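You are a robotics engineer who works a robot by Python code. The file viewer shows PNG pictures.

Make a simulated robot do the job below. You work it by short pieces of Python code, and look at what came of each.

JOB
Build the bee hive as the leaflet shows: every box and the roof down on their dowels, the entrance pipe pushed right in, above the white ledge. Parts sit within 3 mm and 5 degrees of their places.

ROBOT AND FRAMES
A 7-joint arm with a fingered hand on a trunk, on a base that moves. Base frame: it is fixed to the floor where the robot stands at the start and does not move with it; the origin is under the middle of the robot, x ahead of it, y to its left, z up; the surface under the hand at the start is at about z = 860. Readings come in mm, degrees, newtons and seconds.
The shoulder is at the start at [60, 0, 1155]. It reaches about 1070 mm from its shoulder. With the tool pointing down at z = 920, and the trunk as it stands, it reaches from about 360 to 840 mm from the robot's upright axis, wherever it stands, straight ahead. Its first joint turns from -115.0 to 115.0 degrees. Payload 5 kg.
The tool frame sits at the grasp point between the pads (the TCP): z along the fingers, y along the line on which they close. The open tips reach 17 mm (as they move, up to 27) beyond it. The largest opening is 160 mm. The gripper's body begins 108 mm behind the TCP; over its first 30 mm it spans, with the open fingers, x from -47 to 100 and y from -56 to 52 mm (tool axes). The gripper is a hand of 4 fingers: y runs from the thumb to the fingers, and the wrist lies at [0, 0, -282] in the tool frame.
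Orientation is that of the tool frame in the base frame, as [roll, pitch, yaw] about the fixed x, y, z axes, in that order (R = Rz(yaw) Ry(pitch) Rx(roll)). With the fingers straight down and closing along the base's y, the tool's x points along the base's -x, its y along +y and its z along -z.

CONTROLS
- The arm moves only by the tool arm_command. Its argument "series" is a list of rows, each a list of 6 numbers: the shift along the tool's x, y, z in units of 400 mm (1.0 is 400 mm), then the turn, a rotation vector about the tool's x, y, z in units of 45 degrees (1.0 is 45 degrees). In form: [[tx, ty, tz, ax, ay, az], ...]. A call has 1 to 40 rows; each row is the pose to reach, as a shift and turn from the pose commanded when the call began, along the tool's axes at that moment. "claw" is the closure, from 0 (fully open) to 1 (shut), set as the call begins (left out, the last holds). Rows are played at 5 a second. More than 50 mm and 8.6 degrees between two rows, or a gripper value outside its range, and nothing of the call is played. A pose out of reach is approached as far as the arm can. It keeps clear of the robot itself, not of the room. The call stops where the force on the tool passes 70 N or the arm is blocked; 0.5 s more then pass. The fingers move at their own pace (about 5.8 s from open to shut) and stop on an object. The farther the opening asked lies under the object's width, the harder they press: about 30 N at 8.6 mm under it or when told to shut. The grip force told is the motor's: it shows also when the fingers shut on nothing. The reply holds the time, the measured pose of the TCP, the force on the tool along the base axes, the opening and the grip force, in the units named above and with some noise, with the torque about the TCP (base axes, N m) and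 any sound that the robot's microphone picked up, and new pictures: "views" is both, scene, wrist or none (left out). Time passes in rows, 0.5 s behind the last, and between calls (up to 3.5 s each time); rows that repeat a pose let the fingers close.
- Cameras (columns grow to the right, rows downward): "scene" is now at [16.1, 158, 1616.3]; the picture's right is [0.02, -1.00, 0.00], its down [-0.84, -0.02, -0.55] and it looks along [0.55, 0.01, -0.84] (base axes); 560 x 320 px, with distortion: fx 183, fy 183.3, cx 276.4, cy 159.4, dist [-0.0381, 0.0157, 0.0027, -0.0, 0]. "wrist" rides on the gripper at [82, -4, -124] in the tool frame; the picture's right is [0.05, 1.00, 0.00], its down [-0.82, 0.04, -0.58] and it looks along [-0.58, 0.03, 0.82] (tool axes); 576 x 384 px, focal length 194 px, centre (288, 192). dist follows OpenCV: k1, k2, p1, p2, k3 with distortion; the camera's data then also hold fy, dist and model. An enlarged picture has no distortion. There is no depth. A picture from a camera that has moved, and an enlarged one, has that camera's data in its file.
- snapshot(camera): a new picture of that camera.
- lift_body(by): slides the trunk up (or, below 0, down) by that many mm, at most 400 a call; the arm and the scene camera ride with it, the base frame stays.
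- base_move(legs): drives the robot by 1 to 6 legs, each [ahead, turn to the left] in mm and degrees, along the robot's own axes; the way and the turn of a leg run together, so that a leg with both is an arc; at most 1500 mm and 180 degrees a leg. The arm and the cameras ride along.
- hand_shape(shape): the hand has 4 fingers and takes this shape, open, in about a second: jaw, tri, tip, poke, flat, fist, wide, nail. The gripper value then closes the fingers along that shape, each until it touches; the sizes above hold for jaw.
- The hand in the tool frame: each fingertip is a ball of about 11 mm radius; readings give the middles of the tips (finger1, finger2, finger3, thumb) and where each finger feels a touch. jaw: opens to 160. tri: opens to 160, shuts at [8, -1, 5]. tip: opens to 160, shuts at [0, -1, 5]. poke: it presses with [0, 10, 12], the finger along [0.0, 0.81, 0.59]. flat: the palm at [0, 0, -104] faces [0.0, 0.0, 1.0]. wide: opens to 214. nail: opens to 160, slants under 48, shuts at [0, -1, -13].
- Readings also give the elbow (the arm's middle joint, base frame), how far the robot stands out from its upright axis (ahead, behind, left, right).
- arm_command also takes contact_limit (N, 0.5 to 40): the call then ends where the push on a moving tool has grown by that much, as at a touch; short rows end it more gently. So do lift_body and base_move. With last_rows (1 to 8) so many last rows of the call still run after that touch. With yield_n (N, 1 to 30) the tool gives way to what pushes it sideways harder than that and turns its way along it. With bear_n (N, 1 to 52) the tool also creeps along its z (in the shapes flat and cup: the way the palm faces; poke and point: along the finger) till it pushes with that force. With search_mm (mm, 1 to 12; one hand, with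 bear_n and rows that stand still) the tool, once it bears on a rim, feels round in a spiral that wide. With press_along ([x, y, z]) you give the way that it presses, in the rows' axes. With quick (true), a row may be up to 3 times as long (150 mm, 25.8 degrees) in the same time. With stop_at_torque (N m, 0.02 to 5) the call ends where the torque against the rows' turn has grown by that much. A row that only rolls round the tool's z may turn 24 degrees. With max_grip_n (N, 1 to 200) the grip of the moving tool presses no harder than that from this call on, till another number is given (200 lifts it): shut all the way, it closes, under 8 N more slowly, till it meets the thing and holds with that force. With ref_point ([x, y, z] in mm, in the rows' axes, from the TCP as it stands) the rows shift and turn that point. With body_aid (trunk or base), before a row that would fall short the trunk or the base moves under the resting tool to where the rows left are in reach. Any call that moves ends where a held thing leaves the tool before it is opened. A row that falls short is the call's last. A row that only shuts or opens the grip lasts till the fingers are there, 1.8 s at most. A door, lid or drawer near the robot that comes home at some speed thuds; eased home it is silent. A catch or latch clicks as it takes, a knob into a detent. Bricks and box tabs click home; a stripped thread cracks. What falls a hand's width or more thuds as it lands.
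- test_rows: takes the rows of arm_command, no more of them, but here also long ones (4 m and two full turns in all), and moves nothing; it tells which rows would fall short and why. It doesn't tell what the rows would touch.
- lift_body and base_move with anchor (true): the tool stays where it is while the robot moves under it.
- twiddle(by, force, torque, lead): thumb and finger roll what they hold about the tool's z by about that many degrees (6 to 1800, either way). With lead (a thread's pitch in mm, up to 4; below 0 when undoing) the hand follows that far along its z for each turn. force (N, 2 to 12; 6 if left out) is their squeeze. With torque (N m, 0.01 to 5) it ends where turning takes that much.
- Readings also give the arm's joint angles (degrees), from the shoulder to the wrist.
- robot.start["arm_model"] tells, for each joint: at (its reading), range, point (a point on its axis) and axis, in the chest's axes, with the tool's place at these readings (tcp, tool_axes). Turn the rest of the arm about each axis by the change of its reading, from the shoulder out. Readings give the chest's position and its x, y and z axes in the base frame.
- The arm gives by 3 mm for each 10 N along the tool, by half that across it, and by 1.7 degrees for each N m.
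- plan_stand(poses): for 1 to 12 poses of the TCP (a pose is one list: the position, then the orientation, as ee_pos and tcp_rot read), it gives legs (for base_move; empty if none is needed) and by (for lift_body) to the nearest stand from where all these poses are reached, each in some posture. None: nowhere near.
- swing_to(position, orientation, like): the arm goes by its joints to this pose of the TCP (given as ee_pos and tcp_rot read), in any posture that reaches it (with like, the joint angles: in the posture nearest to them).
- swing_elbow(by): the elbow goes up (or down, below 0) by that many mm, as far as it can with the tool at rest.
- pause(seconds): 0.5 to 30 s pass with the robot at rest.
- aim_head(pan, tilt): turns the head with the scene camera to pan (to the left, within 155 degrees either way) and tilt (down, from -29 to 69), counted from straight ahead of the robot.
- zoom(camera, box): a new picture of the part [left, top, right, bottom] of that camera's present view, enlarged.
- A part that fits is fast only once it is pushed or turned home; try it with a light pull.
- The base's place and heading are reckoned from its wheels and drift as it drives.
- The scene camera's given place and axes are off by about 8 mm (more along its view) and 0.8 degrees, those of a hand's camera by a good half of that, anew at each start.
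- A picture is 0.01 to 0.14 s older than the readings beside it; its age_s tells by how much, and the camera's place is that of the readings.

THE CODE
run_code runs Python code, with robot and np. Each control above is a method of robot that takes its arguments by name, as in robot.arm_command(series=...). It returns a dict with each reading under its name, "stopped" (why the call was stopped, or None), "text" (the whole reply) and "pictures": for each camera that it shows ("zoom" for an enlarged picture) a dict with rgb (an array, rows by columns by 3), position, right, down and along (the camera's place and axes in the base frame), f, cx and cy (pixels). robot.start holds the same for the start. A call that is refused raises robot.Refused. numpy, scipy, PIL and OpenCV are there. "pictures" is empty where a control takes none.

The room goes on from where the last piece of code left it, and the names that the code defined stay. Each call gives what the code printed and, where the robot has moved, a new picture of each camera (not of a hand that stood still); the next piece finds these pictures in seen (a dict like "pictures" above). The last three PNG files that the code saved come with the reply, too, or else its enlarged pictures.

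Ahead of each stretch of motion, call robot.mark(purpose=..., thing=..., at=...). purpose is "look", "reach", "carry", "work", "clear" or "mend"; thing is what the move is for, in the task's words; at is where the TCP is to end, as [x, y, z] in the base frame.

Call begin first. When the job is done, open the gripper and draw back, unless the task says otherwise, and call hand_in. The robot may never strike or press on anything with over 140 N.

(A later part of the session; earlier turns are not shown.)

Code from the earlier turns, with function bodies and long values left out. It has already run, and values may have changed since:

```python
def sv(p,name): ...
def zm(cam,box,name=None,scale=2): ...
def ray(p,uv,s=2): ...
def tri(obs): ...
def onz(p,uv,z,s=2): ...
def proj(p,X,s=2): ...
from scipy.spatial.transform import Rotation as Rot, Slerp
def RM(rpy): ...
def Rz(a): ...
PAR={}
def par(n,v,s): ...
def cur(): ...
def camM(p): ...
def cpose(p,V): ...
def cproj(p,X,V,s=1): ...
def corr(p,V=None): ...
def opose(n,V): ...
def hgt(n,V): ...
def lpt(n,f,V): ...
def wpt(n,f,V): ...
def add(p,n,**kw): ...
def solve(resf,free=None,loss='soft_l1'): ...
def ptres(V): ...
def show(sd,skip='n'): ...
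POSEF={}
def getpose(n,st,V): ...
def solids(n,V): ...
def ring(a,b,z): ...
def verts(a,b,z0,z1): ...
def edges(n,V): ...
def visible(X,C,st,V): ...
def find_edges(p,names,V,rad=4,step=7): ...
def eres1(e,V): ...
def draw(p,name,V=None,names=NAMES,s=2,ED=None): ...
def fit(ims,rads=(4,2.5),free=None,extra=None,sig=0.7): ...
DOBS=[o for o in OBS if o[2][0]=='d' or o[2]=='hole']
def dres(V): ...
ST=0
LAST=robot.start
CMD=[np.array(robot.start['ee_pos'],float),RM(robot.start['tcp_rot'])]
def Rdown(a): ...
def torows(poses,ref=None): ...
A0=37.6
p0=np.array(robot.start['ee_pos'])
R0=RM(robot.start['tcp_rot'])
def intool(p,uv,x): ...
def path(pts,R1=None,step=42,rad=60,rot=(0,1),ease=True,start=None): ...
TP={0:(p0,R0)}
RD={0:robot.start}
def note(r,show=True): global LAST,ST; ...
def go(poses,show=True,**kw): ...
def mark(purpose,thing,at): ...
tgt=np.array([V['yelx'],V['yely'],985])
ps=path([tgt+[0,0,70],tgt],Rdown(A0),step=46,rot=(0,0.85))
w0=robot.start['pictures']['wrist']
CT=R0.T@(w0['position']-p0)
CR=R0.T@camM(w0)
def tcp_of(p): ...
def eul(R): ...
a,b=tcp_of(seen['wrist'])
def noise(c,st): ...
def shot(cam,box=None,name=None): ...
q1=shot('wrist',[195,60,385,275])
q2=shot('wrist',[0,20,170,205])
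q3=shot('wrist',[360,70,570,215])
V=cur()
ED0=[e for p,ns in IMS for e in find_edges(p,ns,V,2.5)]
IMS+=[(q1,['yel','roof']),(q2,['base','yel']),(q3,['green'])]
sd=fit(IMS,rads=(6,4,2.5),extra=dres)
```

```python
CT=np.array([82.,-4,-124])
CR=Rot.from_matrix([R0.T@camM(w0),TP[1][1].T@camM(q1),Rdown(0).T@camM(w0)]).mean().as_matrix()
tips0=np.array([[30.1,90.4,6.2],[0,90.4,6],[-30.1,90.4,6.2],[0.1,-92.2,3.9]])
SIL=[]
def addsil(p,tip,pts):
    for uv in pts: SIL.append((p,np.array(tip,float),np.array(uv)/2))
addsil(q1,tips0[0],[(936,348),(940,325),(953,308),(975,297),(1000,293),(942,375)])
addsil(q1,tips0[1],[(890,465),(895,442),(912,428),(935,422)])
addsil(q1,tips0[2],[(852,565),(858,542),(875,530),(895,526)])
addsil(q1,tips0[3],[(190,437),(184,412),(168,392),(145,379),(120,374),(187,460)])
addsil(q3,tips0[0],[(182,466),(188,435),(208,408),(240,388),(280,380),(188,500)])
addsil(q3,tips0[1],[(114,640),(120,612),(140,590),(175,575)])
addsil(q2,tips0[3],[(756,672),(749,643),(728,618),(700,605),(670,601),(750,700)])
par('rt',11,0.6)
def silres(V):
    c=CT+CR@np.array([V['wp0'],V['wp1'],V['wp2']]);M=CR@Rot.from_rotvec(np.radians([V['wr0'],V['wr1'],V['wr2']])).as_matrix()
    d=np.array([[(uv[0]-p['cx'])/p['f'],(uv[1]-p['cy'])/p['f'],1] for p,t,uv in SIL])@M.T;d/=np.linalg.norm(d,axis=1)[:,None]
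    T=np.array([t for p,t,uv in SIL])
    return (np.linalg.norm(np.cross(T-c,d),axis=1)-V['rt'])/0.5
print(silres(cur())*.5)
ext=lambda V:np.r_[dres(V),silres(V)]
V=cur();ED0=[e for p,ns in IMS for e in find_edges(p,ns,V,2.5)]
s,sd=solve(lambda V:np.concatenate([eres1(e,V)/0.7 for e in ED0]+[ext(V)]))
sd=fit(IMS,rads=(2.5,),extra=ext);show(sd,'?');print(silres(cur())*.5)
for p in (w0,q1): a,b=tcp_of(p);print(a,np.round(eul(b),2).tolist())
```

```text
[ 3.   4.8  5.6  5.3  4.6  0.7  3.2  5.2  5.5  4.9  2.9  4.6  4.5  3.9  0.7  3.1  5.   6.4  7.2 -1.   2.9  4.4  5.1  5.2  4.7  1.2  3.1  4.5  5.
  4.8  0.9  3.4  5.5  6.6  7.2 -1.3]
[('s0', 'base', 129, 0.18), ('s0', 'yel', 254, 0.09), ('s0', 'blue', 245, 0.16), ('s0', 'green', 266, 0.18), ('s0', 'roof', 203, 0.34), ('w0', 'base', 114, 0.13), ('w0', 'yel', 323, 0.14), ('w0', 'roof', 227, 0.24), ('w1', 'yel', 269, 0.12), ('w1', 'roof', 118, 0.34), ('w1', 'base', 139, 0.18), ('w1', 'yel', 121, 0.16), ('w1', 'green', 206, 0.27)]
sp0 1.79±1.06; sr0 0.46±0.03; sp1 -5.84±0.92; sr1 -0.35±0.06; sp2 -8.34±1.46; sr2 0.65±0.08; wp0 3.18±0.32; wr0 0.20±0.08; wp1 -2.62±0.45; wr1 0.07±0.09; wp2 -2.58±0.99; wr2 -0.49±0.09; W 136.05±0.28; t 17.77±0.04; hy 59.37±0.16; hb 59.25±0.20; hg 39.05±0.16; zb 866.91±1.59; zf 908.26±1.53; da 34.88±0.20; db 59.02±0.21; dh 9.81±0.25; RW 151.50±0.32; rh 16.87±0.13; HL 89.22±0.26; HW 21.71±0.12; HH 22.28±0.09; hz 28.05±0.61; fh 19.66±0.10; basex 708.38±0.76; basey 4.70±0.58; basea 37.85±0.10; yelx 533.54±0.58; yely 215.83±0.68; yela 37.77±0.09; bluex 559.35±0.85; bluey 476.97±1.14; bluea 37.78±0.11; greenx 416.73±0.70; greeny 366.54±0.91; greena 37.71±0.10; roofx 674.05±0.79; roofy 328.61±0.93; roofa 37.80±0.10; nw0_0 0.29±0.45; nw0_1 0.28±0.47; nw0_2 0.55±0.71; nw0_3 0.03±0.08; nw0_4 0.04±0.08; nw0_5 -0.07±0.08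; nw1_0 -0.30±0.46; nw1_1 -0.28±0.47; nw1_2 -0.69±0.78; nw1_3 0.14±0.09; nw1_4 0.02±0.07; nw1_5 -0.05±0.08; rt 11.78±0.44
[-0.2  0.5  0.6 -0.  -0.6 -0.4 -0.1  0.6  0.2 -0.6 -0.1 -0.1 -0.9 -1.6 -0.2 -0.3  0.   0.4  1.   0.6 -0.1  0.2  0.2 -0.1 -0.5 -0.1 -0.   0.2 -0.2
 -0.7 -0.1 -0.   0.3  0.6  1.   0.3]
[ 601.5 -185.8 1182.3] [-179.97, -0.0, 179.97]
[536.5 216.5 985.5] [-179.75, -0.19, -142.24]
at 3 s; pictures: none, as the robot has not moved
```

```python
def tcp_est(p,V=None):
    V=V or cur();a,R=tcp_of(p);k=f"nw{p['st']}_"
    dR=Rot.from_rotvec(np.radians([V[k+str(i)] for i in range(3,6)])).as_matrix();R=dR@R
    return p['position']+np.array([V[k+str(i)] for i in range(3)])-R@CT,R
for k in PAR:
    if k.startswith('nw') and int(k[-1])<3: PAR[k][2]=1.0
def noise(c,st):
    for i in range(6):
        if f'n{c}{st}_{i}' not in PAR: par(f'n{c}{st}_{i}',0,1.0 if i<3 else 0.12)
sd=fit(IMS,rads=(2.5,),extra=ext);show(sd)
V=cur();te,Re=tcp_est(q1);A0=37.7
CM={1:tuple(CMD)}
goal=np.array([V['yelx'],V['yely'],V['zb']+V['hy']-10])+Rdown(A0)[:,1]*1.0
tgt=CMD[0]+goal-te;print(te,goal,tgt)
mark('reach','yellow box',tgt)
r=go(path([tgt],Rdown(37.6),step=22))
r=go([tuple(CMD)],claw=0.3)
r=go([tuple(CMD)]*2) if r['gripper_force']<15 else r
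```

```text
[('s0', 'base', 129, 0.18), ('s0', 'yel', 253, 0.1), ('s0', 'blue', 245, 0.16), ('s0', 'green', 266, 0.18), ('s0', 'roof', 203, 0.35), ('w0', 'base', 114, 0.14), ('w0', 'yel', 323, 0.14), ('w0', 'roof', 226, 0.25), ('w1', 'yel', 269, 0.12), ('w1', 'roof', 118, 0.37), ('w1', 'base', 138, 0.17), ('w1', 'yel', 121, 0.16), ('w1', 'green', 206, 0.27)]
sp0 3.31±1.61; sr0 0.45±0.03; sp1 -5.40±1.32; sr1 -0.44±0.08; sp2 -8.22±2.57; sr2 0.51±0.11; wp0 2.90±0.36; wr0 0.21±0.08; wp1 -2.65±0.47; wr1 0.16±0.10; wp2 -2.28±0.93; wr2 -0.59±0.09; W 136.05±0.52; t 17.77±0.07; hy 59.40±0.25; hb 59.24±0.28; hg 39.05±0.20; zb 866.55±1.91; zf 907.92±1.80; da 34.88±0.23; db 59.02±0.28; dh 9.80±0.25; RW 151.50±0.58; rh 16.86±0.14; HL 89.18±0.39; HW 21.70±0.14; HH 22.30±0.11; hz 28.09±0.62; fh 19.68±0.12; basex 708.53±1.33; basey 5.12±0.90; basea 38.02±0.13; yelx 533.06±1.10; yely 215.74±1.19; yela 37.94±0.13; bluex 558.12±1.44; bluey 476.95±2.04; bluea 37.95±0.14; greenx 415.82±1.28; greeny 366.11±1.66; greena 37.88±0.13; roofx 673.25±1.40; roofy 328.92±1.58; roofa 37.96±0.13; rt 11.91±0.43
[535.6 216.3 984.8] [532.5 216.5 915.9] [535.6 216.7 916.1]
--ST 2
time_s: 4.6
ee_pos: [534.9, 214.9, 917.2]
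tcp_rot: [-179.7, -0.1, -142.2]
contact_force: [0.3, -0.4, 0.4]
moment: [0.0, 0.03, -0.01]
finger_gap: 160.3
gripper_force: 0.2
shape: jaw
fingertips: [[30.1, 90.4, 5.9], [-0.2, 89.9, 5.5], [-30.4, 90.7, 5.8], [0.1, -92.0, 3.8]]
joint angles: [-4.9, 32.9, 24.2, 107.7, -32.5, 50.7, -101.5]
joints allow a turn about the tool's z of: [360.0, -90.0]
robot x, y, heading: [-1.9, 4.1, 0.2]
chest position: [-0.2, -0.6, 1154.4]
cmd [535.6 216.7 916.1] stopped None
--ST 3
time_s: 5.8
ee_pos: [535.1, 215.9, 918.4]
tcp_rot: [-179.7, -0.1, -142.2]
contact_force: [0.1, 1.3, 1.6]
mean force: [-0.18, 0.26, 0.31]
moment: [-0.19, -0.12, 0.02]
finger_gap: 134.7
gripper_force: 29.7
shape: jaw
fingertips: [[30.9, 75.6, 7.0], [0.0, 76.1, 7.1], [-29.6, 75.4, 7.3], [-0.4, -78.8, 6.1]]
touch: [[30.2, 67.9, 7.3], [-0.1, 68.2, 7.4], [-30.2, 67.3, 7.1], [-0.3, -67.6, -0.5]]
joint angles: [-5.1, 32.8, 24.1, 107.8, -32.7, 50.6, -101.1]
joints allow a turn about the tool's z of: [360.0, -90.0]
robot x, y, heading: [-1.9, 4.1, 0.2]
chest position: [-0.5, -0.7, 1154.4]
cmd [535.6 216.7 916.1] stopped None
at 6 s; pictures: scene, wrist
```

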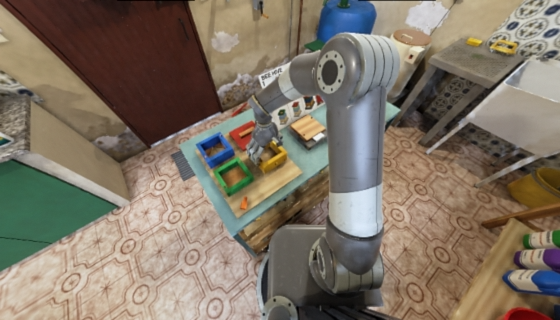

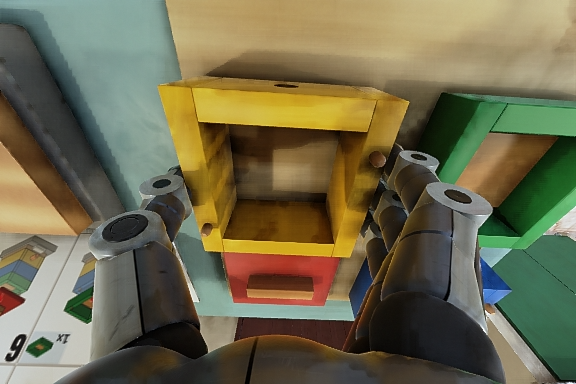

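```python
CM[3]=tuple(CMD)
g1=shot('wrist');g2=shot('wrist',[140,60,430,310])
V=cur()
tgt=CMD[0]+np.array([V['basex']-V['yelx'],V['basey']-V['yely'],V['zf']-V['zb']+20])
mark('carry','yellow box',tgt)
ps=path([CMD[0]+[0,0,95],np.r_[tgt[:2],CMD[0][2]+95],tgt],step=36,rad=[65,45]);print(len(ps))
r=go(ps);CM[ST]=tuple(CMD)
h1=shot('wrist',[130,20,440,290],'a.png');h2=shot('scene',[283,100,343,155],'b.png')
```

```text
12
--ST 4
time_s: 7.8
ee_pos: [657.6, 67.8, 1009.8]
tcp_rot: [179.9, -0.2, -142.0]
contact_force: [0.5, 0.6, 1.2]
moment: [0.03, 0.01, 0.0]
finger_gap: 104.9
gripper_force: 0.1
shape: jaw
fingertips: [[30.5, 63.6, 7.3], [0.6, 62.9, 6.5], [-30.8, 63.5, 6.7], [0.3, -62.3, 5.9]]
joint angles: [9.5, 34.8, 22.7, 87.6, -34.4, 71.5, -130.8]
joints allow a turn about the tool's z of: [360.0, -50.0]
robot x, y, heading: [-1.9, 4.1, 0.2]
chest position: [-0.1, -1.2, 1154.4]
stopped in row 9: the held thing left the tool; the commanded pose is now the measured one
cmd [ 657.6   67.8 1009.8] stopped stopped in row 9: the held thing left the tool; the commanded pose is now the measured one
at 8 s; pictures: scene, wrist, a.png, b.png
```

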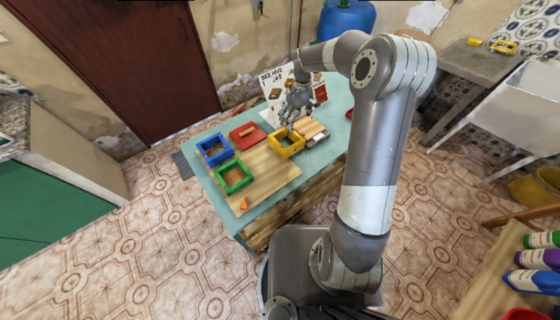

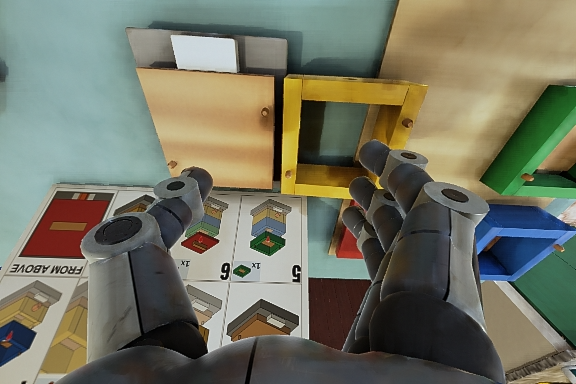

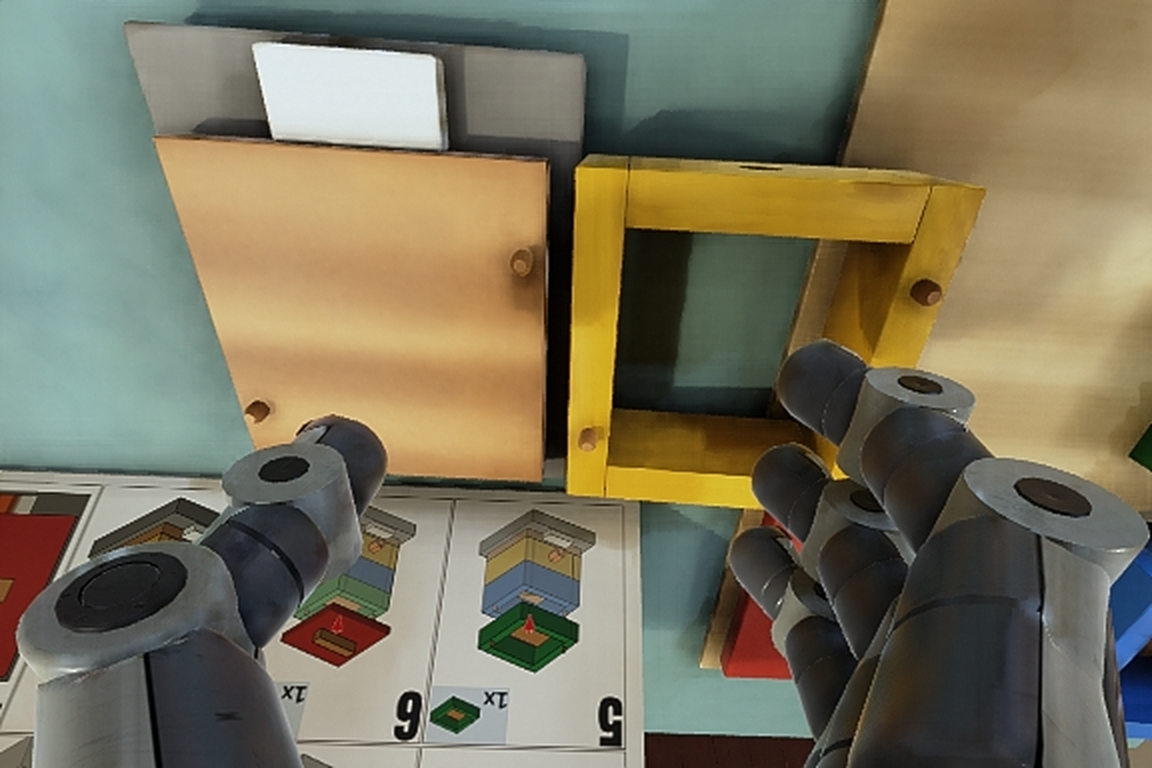

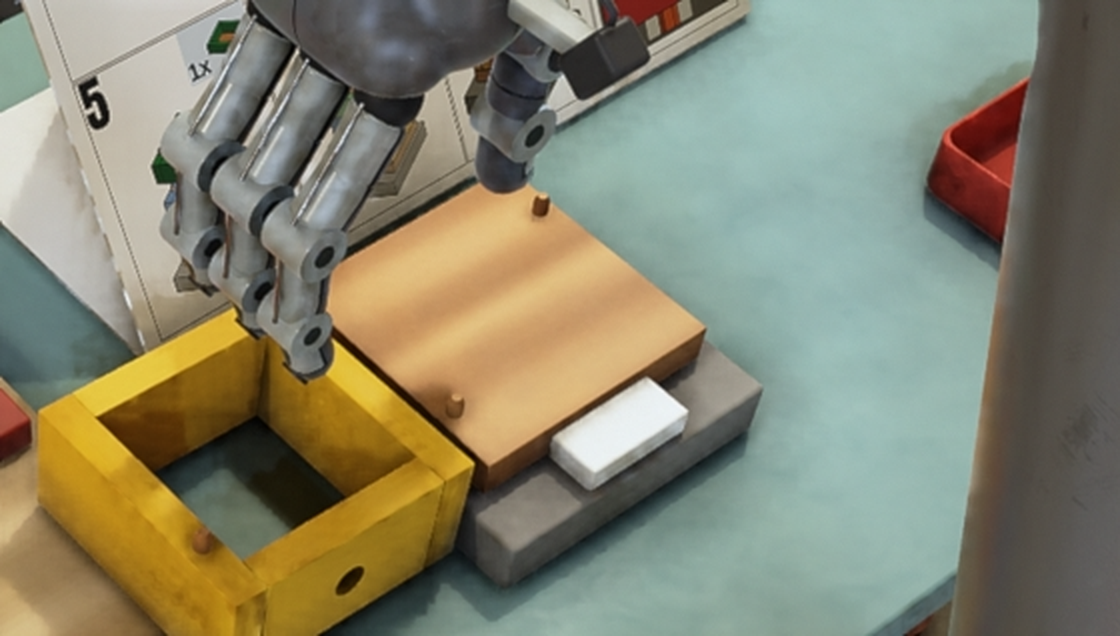

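```python
def free6(n,st,tag,o,R,s=(30,10)):
    e=eul(R)
    for i in range(3): par(f'_{tag}{i}',o[i],s[0]);par(f'_{tag}{i+3}',e[i],s[1])
    POSEF[(n,st)]=lambda V,st,tag=tag:(np.array([V[f'_{tag}{i}'] for i in range(3)]),RM([V[f'_{tag}{i}'] for i in range(3,6)]))
    return [f'_{tag}{i}' for i in range(6)]
def val(names): return np.round([PAR[k][0] for k in names],2).tolist()
def ptfit(obs,free):
    def f(V):
        out=[]
        for p,n,ft,uv in obs:
            o,R=getpose(n,p['st'],V);out.append(cproj(p,o+R@lpt(n,ft,V),V)-np.array(uv)/2)
        return np.concatenate(out)
    solve(f,free);print('pt rms',np.sqrt(np.mean(f(cur())**2)))
V=cur()
f3=free6('yel',3,'y3',*opose('yel',V))
f4=free6('yel',4,'y4',np.array([610,115,862]),Rz(38))
ptfit([(h1,'yel','tFR',(575,168)),(h1,'yel','tFL',(986,187)),(h1,'yel','tBR',(567,494)),(h1,'yel','dFL',(933,298)),(h2,'yel','tFR',(474,462)),(h2,'yel','tBL',(38,413)),(h2,'yel','tFL',(238,607))],f4)
fit([(g1,['yel']),(g2,['yel'])],rads=(9,5,2.5),free=f3);print('in grip',val(f3),tcp_of(g1)[0])
n4=[f'nw4_{i}' for i in range(6)]
h3=shot('scene',[262,120,312,165])
fit([(h1,['yel','base']),(h2,['yel','base']),(h3,['yel'])],rads=(7,4,2.5),free=f4+n4);print('fallen',val(f4),val(n4),tcp_of(h1)[0],h2['position'])
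draw(g2,'a.png');draw(h1,'b.png');draw(h2,'c.png')
```

```text
pt rms 0.33658357219368557
[('w3', 'yel', 200, 0.14), ('w3', 'yel', 293, 0.17)]
in grip [535.33, 212.98, 867.18, 0.06, 0.12, 38.08] [535.1 214.7 917.8]
[('w4', 'yel', 166, 0.22), ('w4', 'base', 118, 0.24), ('s4', 'yel', 146, 0.16), ('s4', 'base', 75, 0.2), ('s4', 'yel', 201, 0.13)]
fallen [614.03, 123.44, 863.45, 4.2, -0.08, 39.02] [0.28, -0.18, -1.11, -0.0, 0.03, 0.01] [ 657.8   69.2 1009.4] [  16.   158.2 1616.2]
at 8 s; pictures: a.png, b.png, c.png
```

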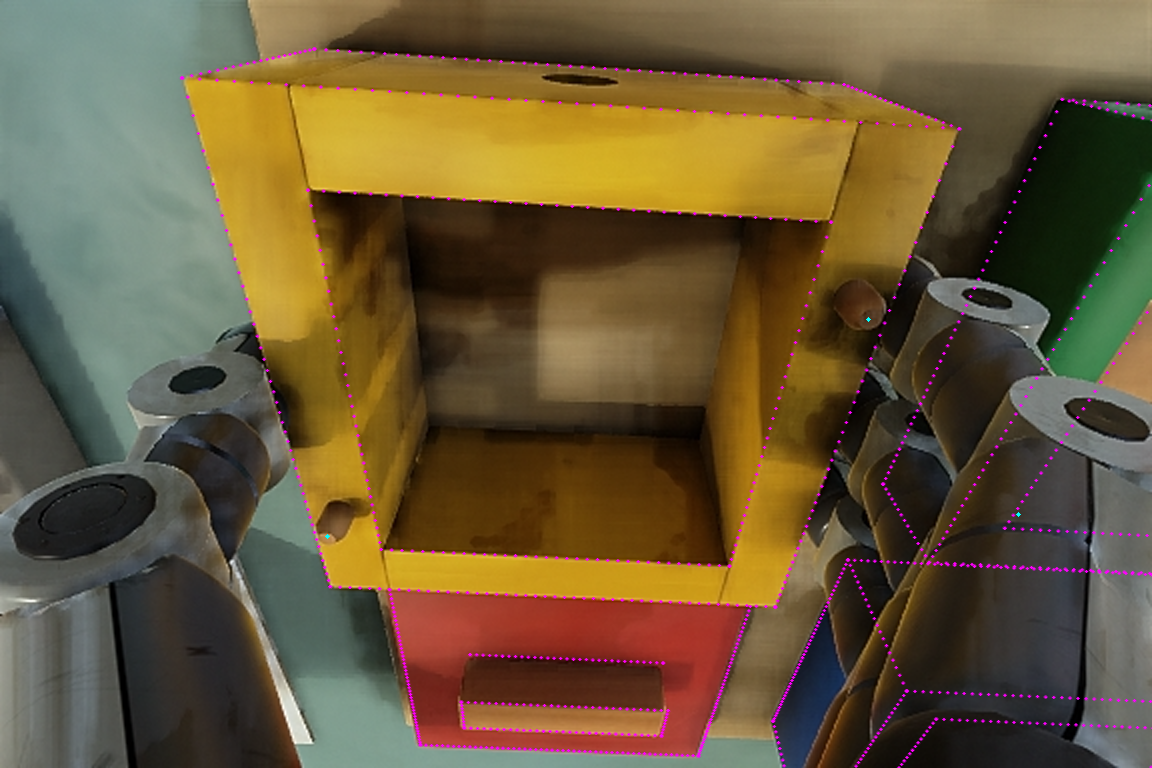

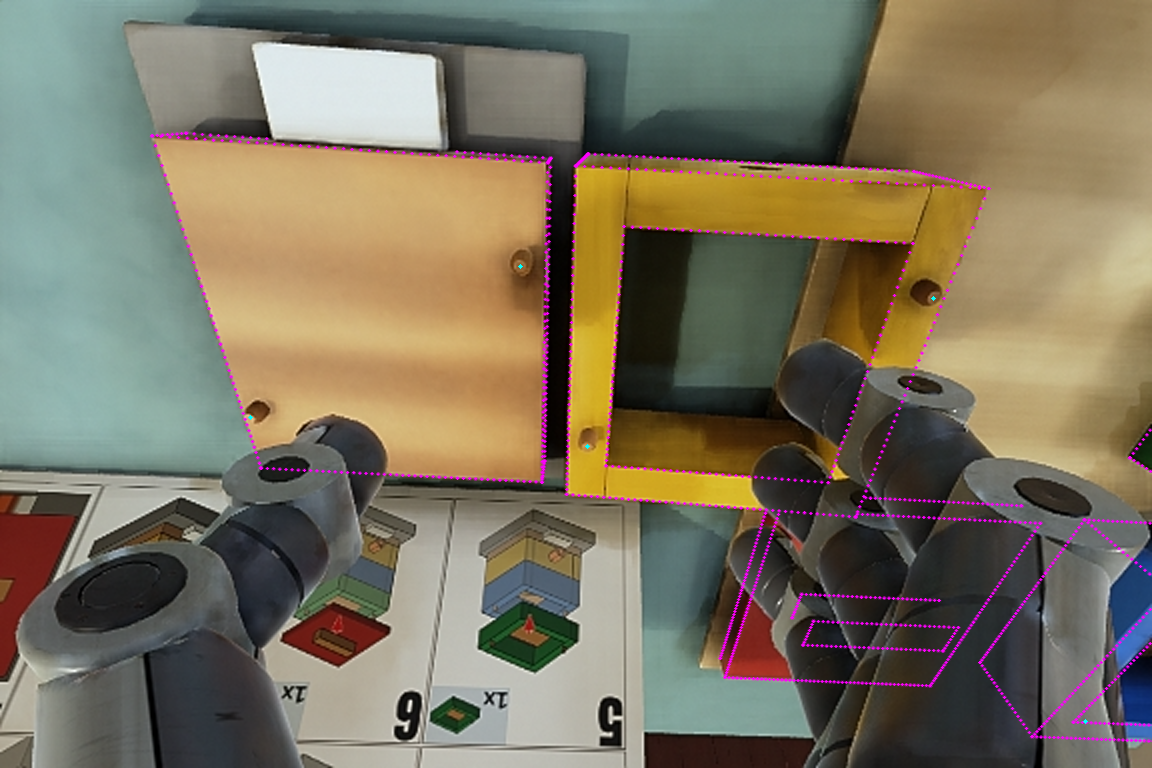

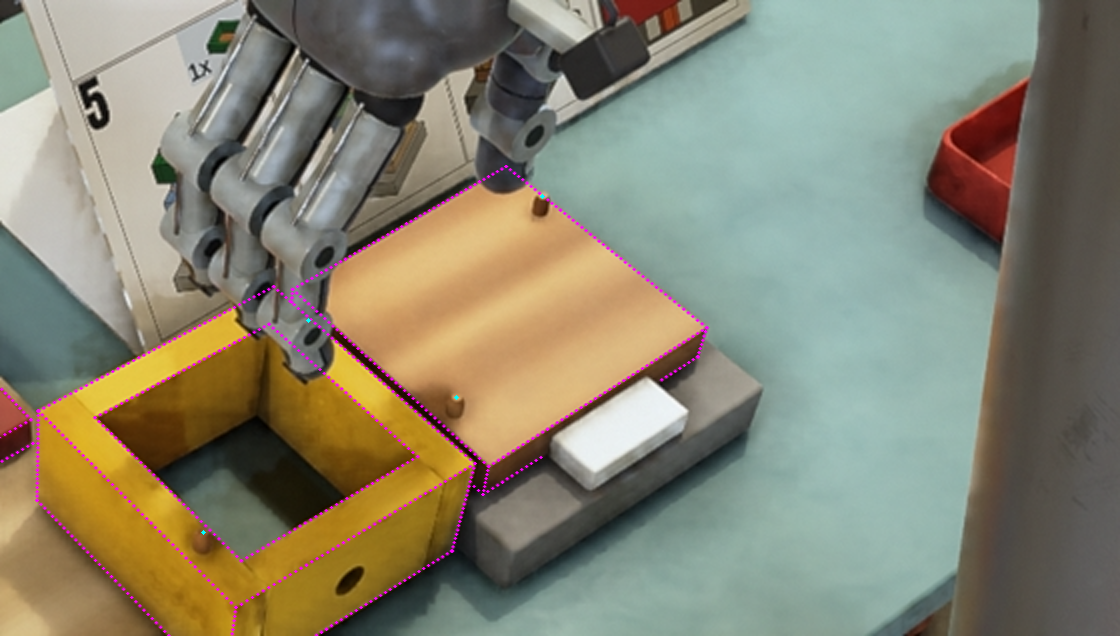

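```python
V=cur();o,R=getpose('yel',4,V)
BT=Rdown(0)   # tool axes in box axes
gp=o+R@np.array([0,V['W']/2-V['t']/2+0.5,V['hy']-19])
Rg=R@BT
te,Re=tcp_est(h1);print(te,eul(Re),gp,eul(Rg))
mark('mend','yellow box',gp)
ps=path([gp+R[:,2]*85,gp],Rg,step=32,rad=50,rot=(0,0.7));print(len(ps))
r=go(ps,claw=0.66)
k1=shot('wrist')
```

```text
[ 658.    69.  1008.3] [-179.9   -0.2 -142.2] [578.4 167.3 908.1] [ 175.8    0.1 -141. ]
8
--ST 5
time_s: 10.2
ee_pos: [577.7, 168.0, 908.3]
tcp_rot: [175.7, -0.1, -141.2]
contact_force: [0.2, 0.6, -0.7]
moment: [-0.01, -0.05, -0.01]
finger_gap: 54.3
gripper_force: 0.1
shape: jaw
fingertips: [[30.0, 36.8, 6.4], [0.1, 37.5, 5.7], [-29.5, 37.3, 6.2], [-0.3, -40.5, 4.5]]
joint angles: [3.3, 37.7, 24.9, 101.6, -29.6, 53.9, -114.9]
joints allow a turn about the tool's z of: [360.0, -70.0]
robot x, y, heading: [-1.9, 4.1, 0.2]
chest position: [-0.5, -0.8, 1154.4]
cmd [578.4 167.3 908.1] stopped None
at 10 s; pictures: scene, wrist
```

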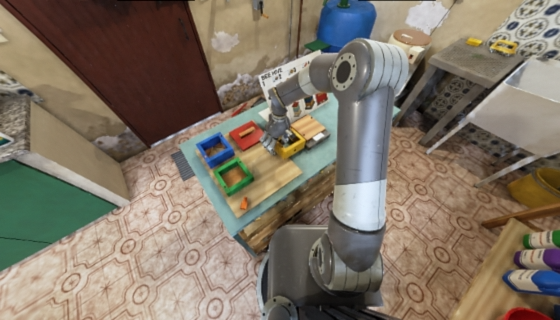

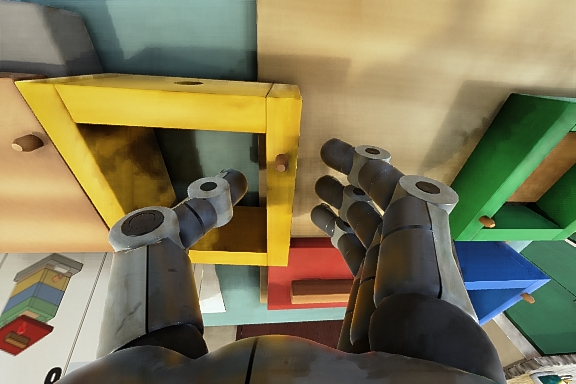

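```python
def inhand(p,n,V=None):
    V=V or cur();te,Re=tcp_est(p,V);o,R=getpose(n,p['st'],V);Rb=Re@BT.T
    return Rb.T@(o-te),eul(Rb.T@R)
r=go([tuple(CMD)],claw=1)
if r['gripper_force']<25: r=go([tuple(CMD)]*2)
k2=shot('wrist')
tgt=CMD[0]+[-1,1.5,25]
mark('mend','yellow box',tgt)
r=go(path([tgt],step=10))
k3=shot('wrist');k4=shot('scene',[255,115,320,170],'a.png')
```

```text
--ST 6
time_s: 12.6
ee_pos: [577.9, 168.0, 908.2]
tcp_rot: [175.6, -0.1, -141.3]
contact_force: [0.2, -0.4, 0.0]
mean force: [-0.22, 0.04, -0.03]
moment: [0.03, 0.02, 0.02]
finger_gap: 15.1
gripper_force: 29.8
shape: jaw
fingertips: [[29.9, 17.1, 5.6], [0.7, 16.9, 5.3], [-29.7, 16.3, 5.5], [0.3, -18.6, 3.1]]
touch: [[30.2, 9.3, 5.3], [-0.4, 8.9, 6.2], [-30.4, 8.4, 6.6], [0.7, -8.7, 2.6]]
joint angles: [3.3, 37.7, 25.0, 101.6, -29.5, 53.8, -115.0]
joints allow a turn about the tool's z of: [360.0, -70.0]
robot x, y, heading: [-1.9, 4.1, 0.2]
chest position: [-0.2, -0.8, 1154.3]
cmd [578.4 167.3 908.1] stopped None
--ST 7
time_s: 14.1
ee_pos: [577.0, 171.2, 934.1]
tcp_rot: [176.0, 0.0, -141.2]
contact_force: [0.2, 0.7, -2.3]
moment: [0.08, 0.08, 0.0]
finger_gap: 15.2
gripper_force: 30.3
shape: jaw
fingertips: [[30.3, 16.0, 5.9], [-0.4, 15.8, 5.7], [-29.7, 16.3, 5.5], [0.3, -18.6, 3.1]]
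touch: [[29.8, 9.2, 6.1], [-0.4, 8.3, 6.4], [-30.3, 8.1, 5.8], [-0.3, -9.9, 2.3]]
joint angles: [3.7, 35.1, 25.8, 101.5, -29.4, 56.7, -116.1]
joints allow a turn about the tool's z of: [360.0, -70.0]
robot x, y, heading: [-1.9, 4.1, 0.2]
chest position: [-0.1, -0.8, 1154.4]
cmd [577.4 168.8 933.1] stopped None
at 14 s; pictures: scene, wrist, a.png
```

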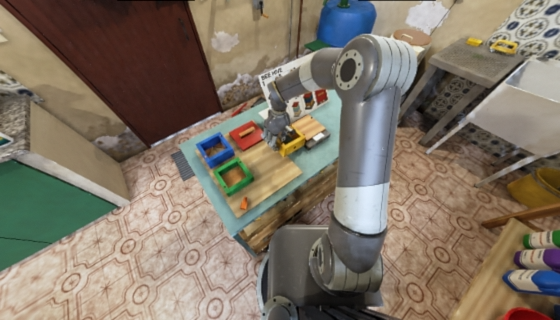

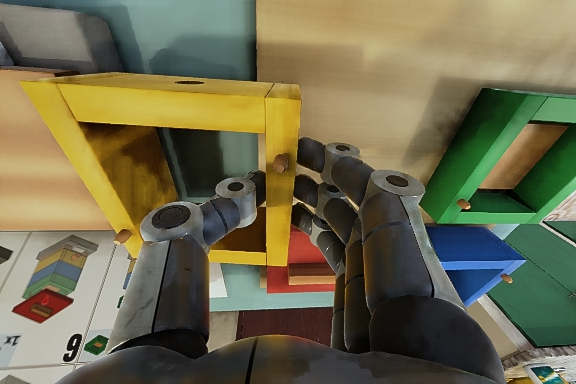

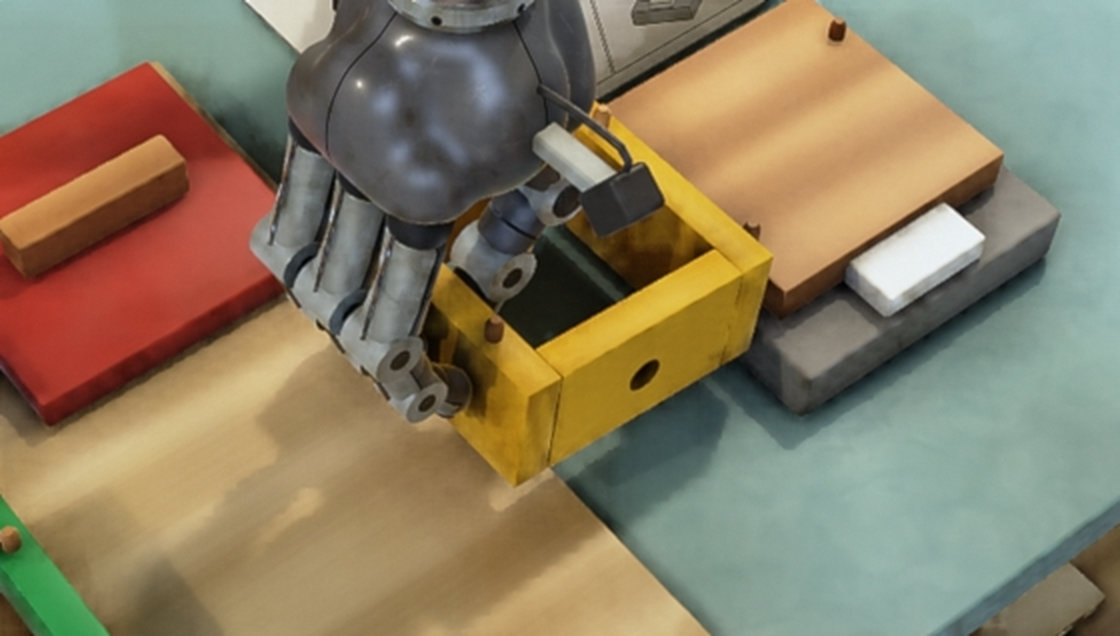

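```python
HELD={}
def track(n,pics,prev,rads=(8,4,2.5),others=(),tagp=None):
    # fit the part's pose at this stop, starting from its last pose in the hand
    V=cur();p=pics[0];te0,Re0=tcp_est(prev,V);o0,Ro0=getpose(n,prev['st'],V);te,Re=tcp_est(p,V)
    fr=free6(n,p['st'],f"{n}{p['st']}_",te+Re@Re0.T@(o0-te0),Re@Re0.T@Ro0)
    nz=[f"nw{p['st']}_{i}" for i in range(6)] if (others or len({q['cam'] for q in pics})>1) else []
    fit([(q,[n]+list(others)) for q in pics],rads=rads,free=fr+nz)
    a,b=inhand(p,n);print('pose',val(fr),'in hand',np.round(a,2).tolist(),np.round(b,2).tolist(),'noise',val(nz))
f5=free6('yel',5,'y5',*getpose('yel',4,cur()));fit([(k1,['yel'])],rads=(6,2.5),free=f5);print(val(f5),inhand(k1,'yel'))
track('yel',[k2],k1);track('yel',[k3],k2)
track('yel',[k3,k4],k3,others=['base'])
```

```text
[('w5', 'yel', 209, 0.15)]
[614.18, 123.55, 864.16, 4.35, 0.06, 39.14] (array([  0.1, -60.8, -38.6]), array([ 0.2, -0.2,  0.3]))
[('w6', 'yel', 217, 0.15)]
pose [614.15, 123.57, 864.16, 4.38, 0.09, 39.02] in hand [-0.13, -60.67, -38.38] [0.16, -0.07, 0.21] noise []
[('w7', 'yel', 215, 0.17)]
pose [613.32, 125.66, 890.49, 5.53, 0.21, 39.01] in hand [-0.26, -59.9, -39.71] [1.49, 0.18, 0.27] noise []
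[('w7', 'yel', 215, 0.18), ('w7', 'base', 34, 0.22), ('s7', 'yel', 115, 0.13), ('s7', 'base', 60, 0.15)]
pose [612.33, 125.93, 888.09, 5.46, 0.21, 38.96] in hand [-0.24, -59.98, -39.78] [1.4, 0.17, 0.24] noise [-1.01, 0.32, -2.29, 0.01, 0.02, -0.03]
at 14 s; pictures: none, as the robot has not moved
```

```python
def cmd_for(n,p,og,Rg,V=None):
    # commanded pose that brings part n (seen at p's stop, the present one) to og,Rg
    V=V or cur();te,Re=tcp_est(p,V);o,R=getpose(n,p['st'],V);dR=Rg@R.T
    return CMD[0]+(og+dR@(te-o))-te,dR@CMD[1]
V=cur();print(tcp_est(k3)[0]-CMD[0])
Bo,BR=opose('base',V)
tgt,Rt=cmd_for('yel',k3,Bo+[0,0,15],BR);print(tgt,eul(Rt))
mark('carry','yellow box',tgt)
ps=path([np.r_[CMD[0][:2],tgt[2]+22],tgt+[0,0,22],tgt],Rt,step=26,rad=[22,18],rot=(0,0.6));print(len(ps))
r=go(ps)
m1=shot('wrist');m2=shot('wrist',[10,0,320,280]);m3=shot('scene',[283,100,343,155])
track('yel',[m1,m2],k3)
track('yel',[m1,m2,m3],m1,others=['base'])
draw(m2,'a.png');draw(m3,'b.png');print(Bo,eul(BR))
```

```text
[-0.5  1.8 -1.1]
[671.8  51.6 962.3] [-178.7    0.3 -141.9]
10
--ST 8
time_s: 16.6
ee_pos: [673.8, 53.5, 961.9]
tcp_rot: [-178.9, 0.1, -142.1]
contact_force: [-0.3, 0.7, -3.1]
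moment: [0.14, 0.12, 0.04]
finger_gap: 15.1
gripper_force: 30.2
shape: jaw
fingertips: [[30.3, 16.0, 5.9], [-0.4, 15.8, 5.7], [-29.7, 16.3, 5.5], [0.3, -18.6, 3.1]]
touch: [[29.6, 9.6, 6.0], [0.0, 7.6, 6.0], [-30.7, 7.9, 5.5], [0.1, -9.9, 2.9]]
joint angles: [9.7, 39.4, 21.6, 87.6, -35.2, 65.2, -128.4]
joints allow a turn about the tool's z of: [360.0, -50.0]
robot x, y, heading: [-1.9, 4.1, 0.2]
chest position: [-0.1, -0.8, 1154.4]
cmd [671.8  51.6 962.3] stopped None
[('w8', 'yel', 216, 0.17), ('w8', 'yel', 279, 0.18)]
pose [709.9, 5.85, 921.75, 0.35, -0.08, 37.91] in hand [-0.4, -59.95, -39.96] [1.6, 0.02, 0.07] noise []
[('w8', 'yel', 216, 0.16), ('w8', 'base', 35, 0.15), ('w8', 'yel', 279, 0.17), ('w8', 'base', 43, 0.19), ('s8', 'yel', 96, 0.13), ('s8', 'base', 61, 0.23)]
pose [704.59, 7.19, 926.55, 0.63, -0.09, 38.01] in hand [-0.4, -59.91, -39.94] [1.65, 0.03, 0.08] noise [-4.89, 0.6, 5.0, 0.19, 0.13, 0.09]
[708.5   5.1 907.9] [ 0.  0. 38.]
at 17 s; pictures: scene, wrist, a.png, b.png
```

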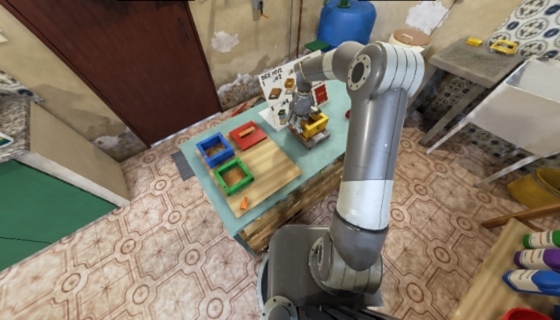

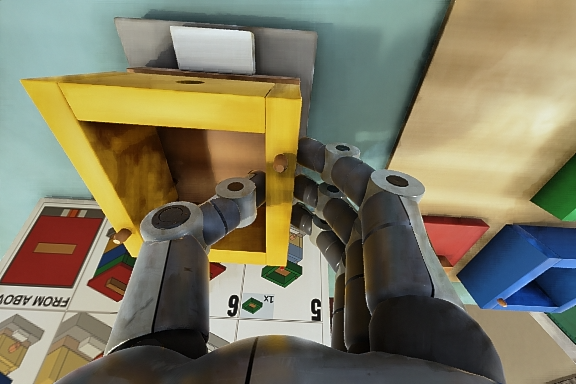

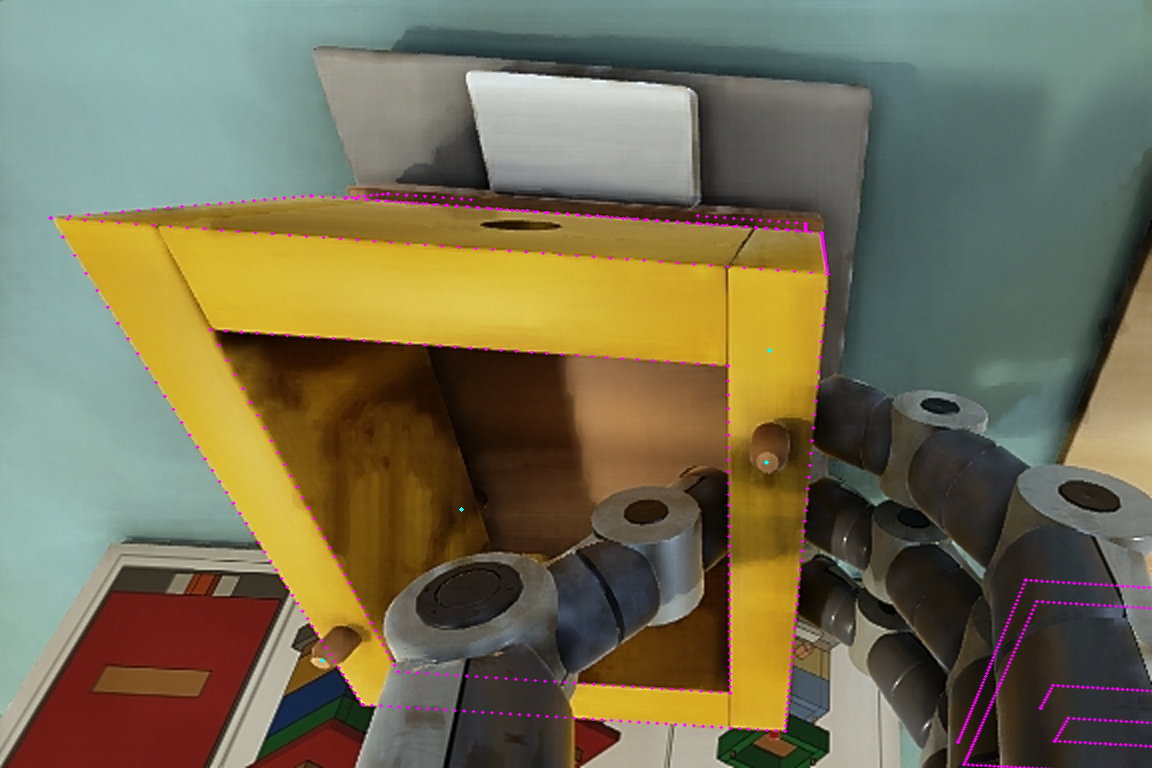

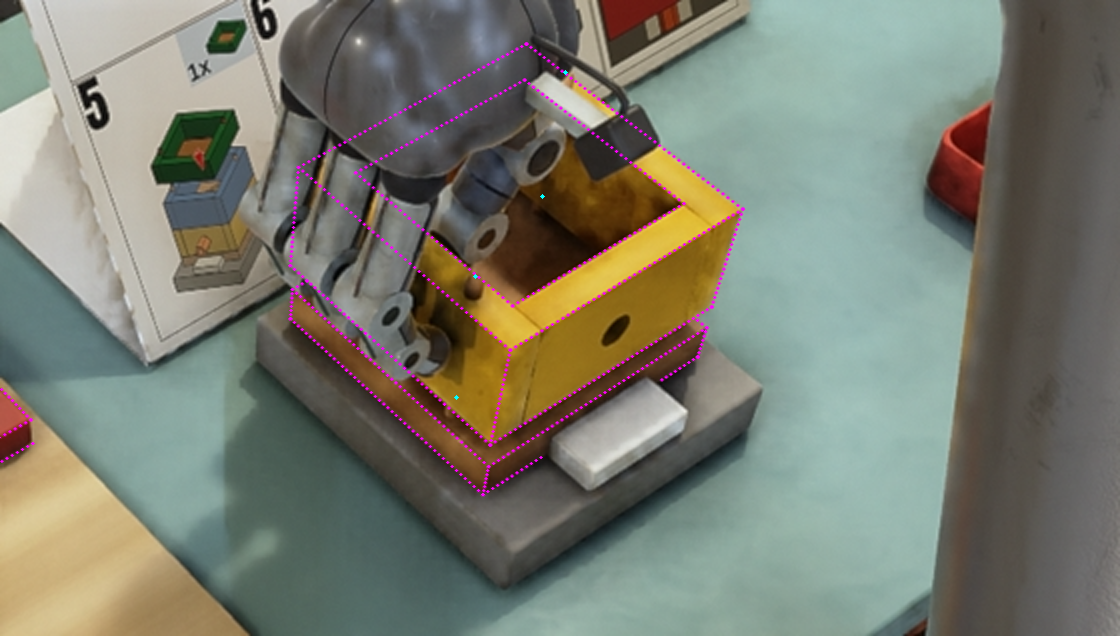

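```python
m4=shot('wrist',[105,50,185,95]);m5=shot('wrist',[255,55,325,105])
def resetn(st):
    for i in range(6): PAR[f'nw{st}_{i}'][0]=0
def pres(obs,sig=0.5):
    def f(V):
        out=[]
        for p,n,ft,uv in obs:
            o,R=getpose(n,p['st'],V);out.append((cproj(p,o+R@lpt(n,ft,V),V)-np.array(uv)/2)/sig)
        return np.concatenate(out)
    return f
resetn(8);track('yel',[m1,m2],k3)
fr=[f'_yel8_{i}' for i in range(6)];nz=[f'nw8_{i}' for i in range(6)]
ob=[(m2,'base','tFR',(348,186)),(m2,'base','tFL',(823,214))]
fit([(m1,['yel']),(m2,['yel'])],rads=(6,),free=fr+nz,extra=pres(ob,0.3));print(val(fr),val(nz))
fit([(m1,['yel']),(m2,['yel']),(m3,['yel'])],rads=(6,2.5),free=fr+nz,extra=pres(ob,0.3));print(val(fr),val(nz),pres(ob,1)(cur()))
o,R=getpose('yel',8,cur());print(np.round(BR.T@(o-Bo),2).tolist(),np.round(eul(BR.T@R),2).tolist())
draw(m4,'a.png');draw(m5,'b.png');draw(m3,'c.png')
```

```text
[('w8', 'yel', 216, 0.17), ('w8', 'yel', 279, 0.18)]
pose [709.9, 5.85, 921.75, 0.35, -0.08, 37.91] in hand [-0.4, -59.95, -39.96] [1.6, 0.02, 0.07] noise []
[('w8', 'yel', 215, 0.18), ('w8', 'yel', 277, 0.19)]
[711.1, 5.67, 922.66, 0.36, -0.15, 37.47] [1.05, 0.54, 0.81, 0.02, -0.05, -0.43]
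[('w8', 'yel', 216, 0.17), ('w8', 'yel', 279, 0.18), ('s8', 'yel', 101, 0.13)]
[710.27, 5.5, 921.03, 0.34, -0.13, 37.91] [0.24, -0.42, -0.81, 0.02, -0.05, 0.0] [-1.6  0.4  0.1  3.2]
[1.6, -0.78, 13.11] [0.34, -0.13, -0.11]
at 17 s; pictures: a.png, b.png, c.png
```

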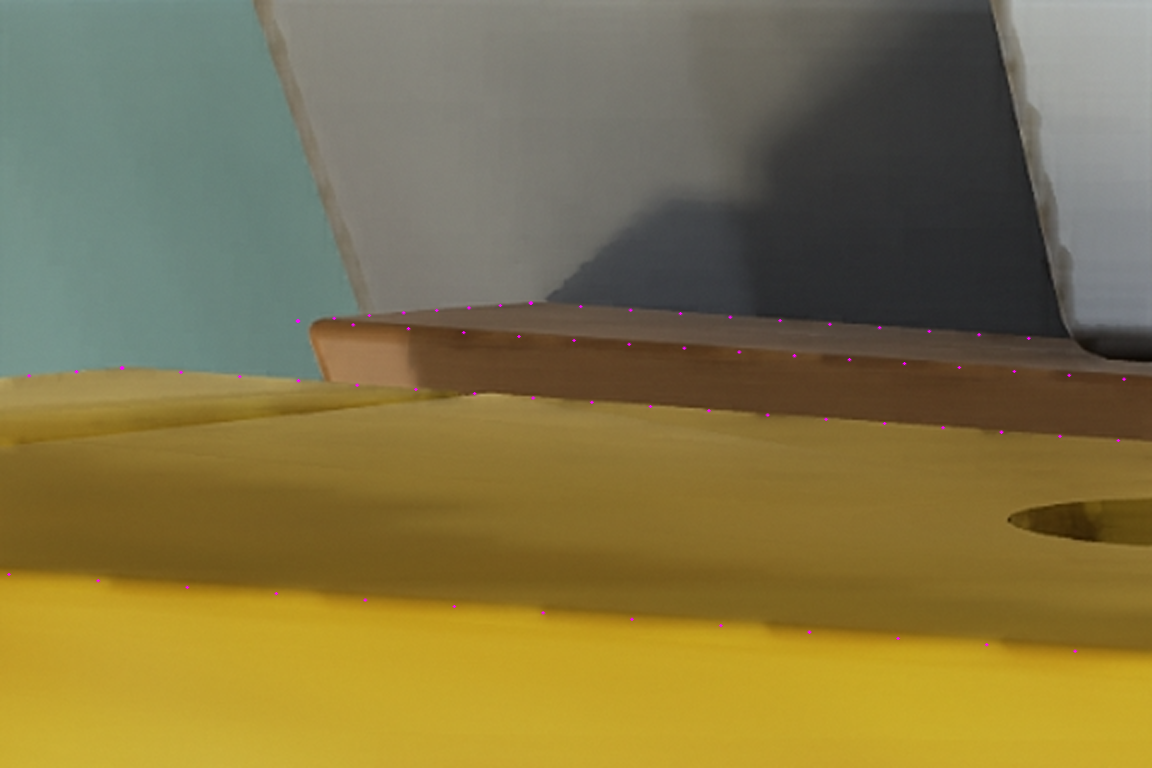

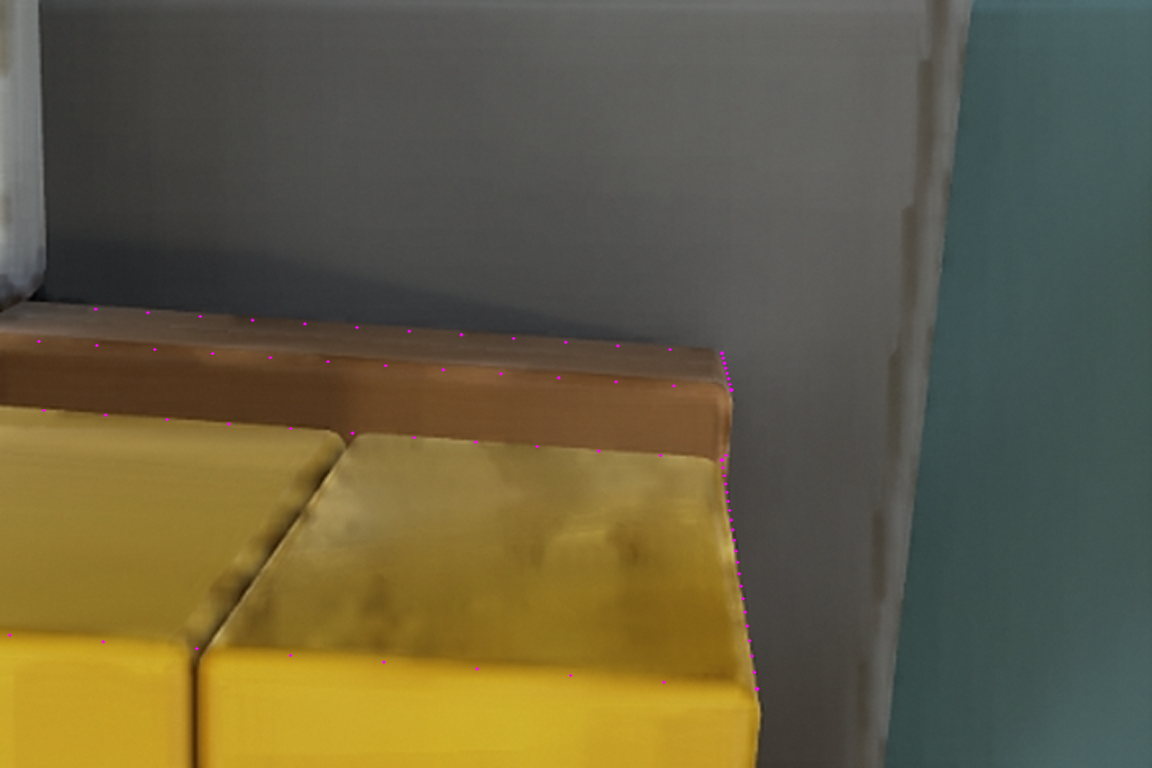

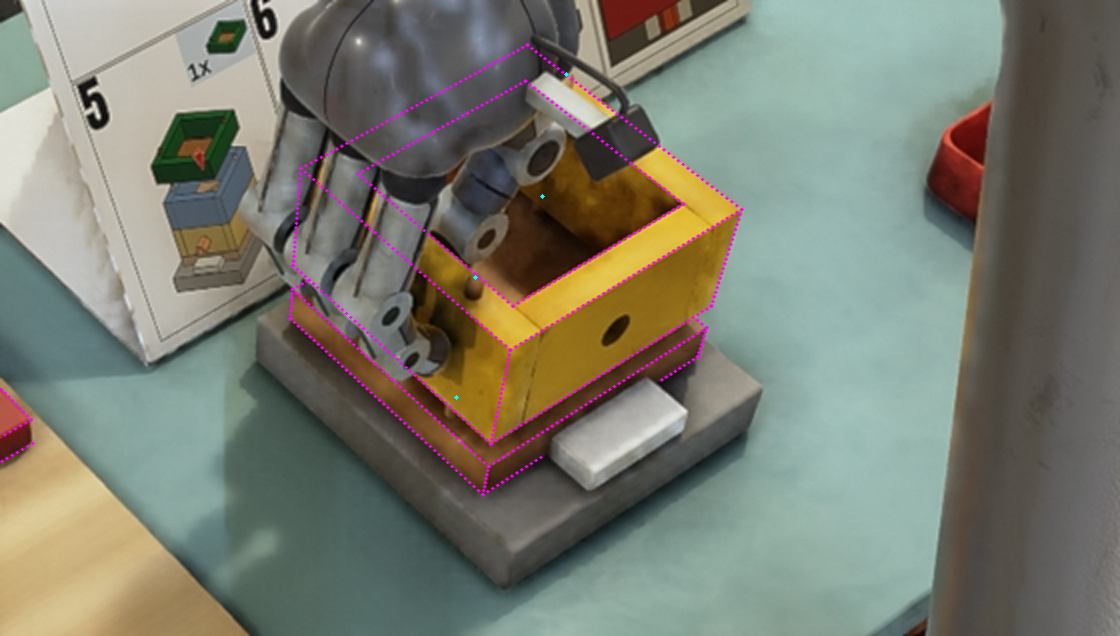

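```python
tgt,Rt=cmd_for('yel',m1,Bo,BR);seat=tgt.copy();print(tgt)
mark('carry','yellow box',tgt)
r=go([(tgt+[0,0,z],Rt) for z in (11.5,9,6.5,4,2,0,-2)],contact_limit=10)
n1=shot('wrist');n3=shot('scene',[283,100,343,155],'a.png')
track('yel',[n1],m1);track('yel',[n1,n3],n1)
def rel(n,m='base',st=None):
    V=cur();st=st or ST;o,R=getpose(n,st,V);b,B=getpose(m,st,V);print(n,'on',m,np.round(B.T@(o-b)-[0,0,hgt(m,V)],2).tolist(),np.round(eul(B.T@R),2).tolist())
rel('yel')
```

```text
[669.9  51.4 948.8]
--ST 9
time_s: 18.3
ee_pos: [670.6, 52.4, 947.7]
tcp_rot: [-178.4, 0.3, -141.9]
contact_force: [2.5, 1.2, 1.0]
moment: [0.11, 0.16, 0.05]
finger_gap: 15.2
gripper_force: 30.0
shape: jaw
fingertips: [[29.4, 15.6, 5.8], [-0.4, 15.8, 5.7], [-29.7, 16.3, 5.5], [0.3, -18.6, 3.1]]
touch: [[29.9, 7.8, 5.8], [0.2, 7.9, 6.1], [-29.7, 8.0, 6.3], [-0.6, -9.9, 3.0]]
joint angles: [9.6, 39.8, 21.3, 89.1, -35.3, 62.5, -126.8]
joints allow a turn about the tool's z of: [360.0, -50.0]
robot x, y, heading: [-1.9, 4.1, 0.2]
chest position: [-0.1, -0.8, 1154.4]
cmd [669.9  51.4 946.8] stopped None
[('w9', 'yel', 213, 0.17)]
pose [706.85, 2.88, 909.58, 0.05, 0.15, 38.11] in hand [-0.39, -59.85, -39.92] [1.75, 0.39, 0.26] noise []
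[('w9', 'yel', 213, 0.18), ('s9', 'yel', 97, 0.13)]
pose [707.33, 4.57, 909.51, -0.02, 0.06, 38.15] in hand [-0.36, -59.89, -39.94] [1.71, 0.37, 0.25] noise [0.24, 1.53, -0.17, 0.03, -0.07, 0.05]
yel on base [-1.28, 0.3, 1.59] [-0.02, 0.06, 0.13]
at 18 s; pictures: scene, wrist, a.png
```

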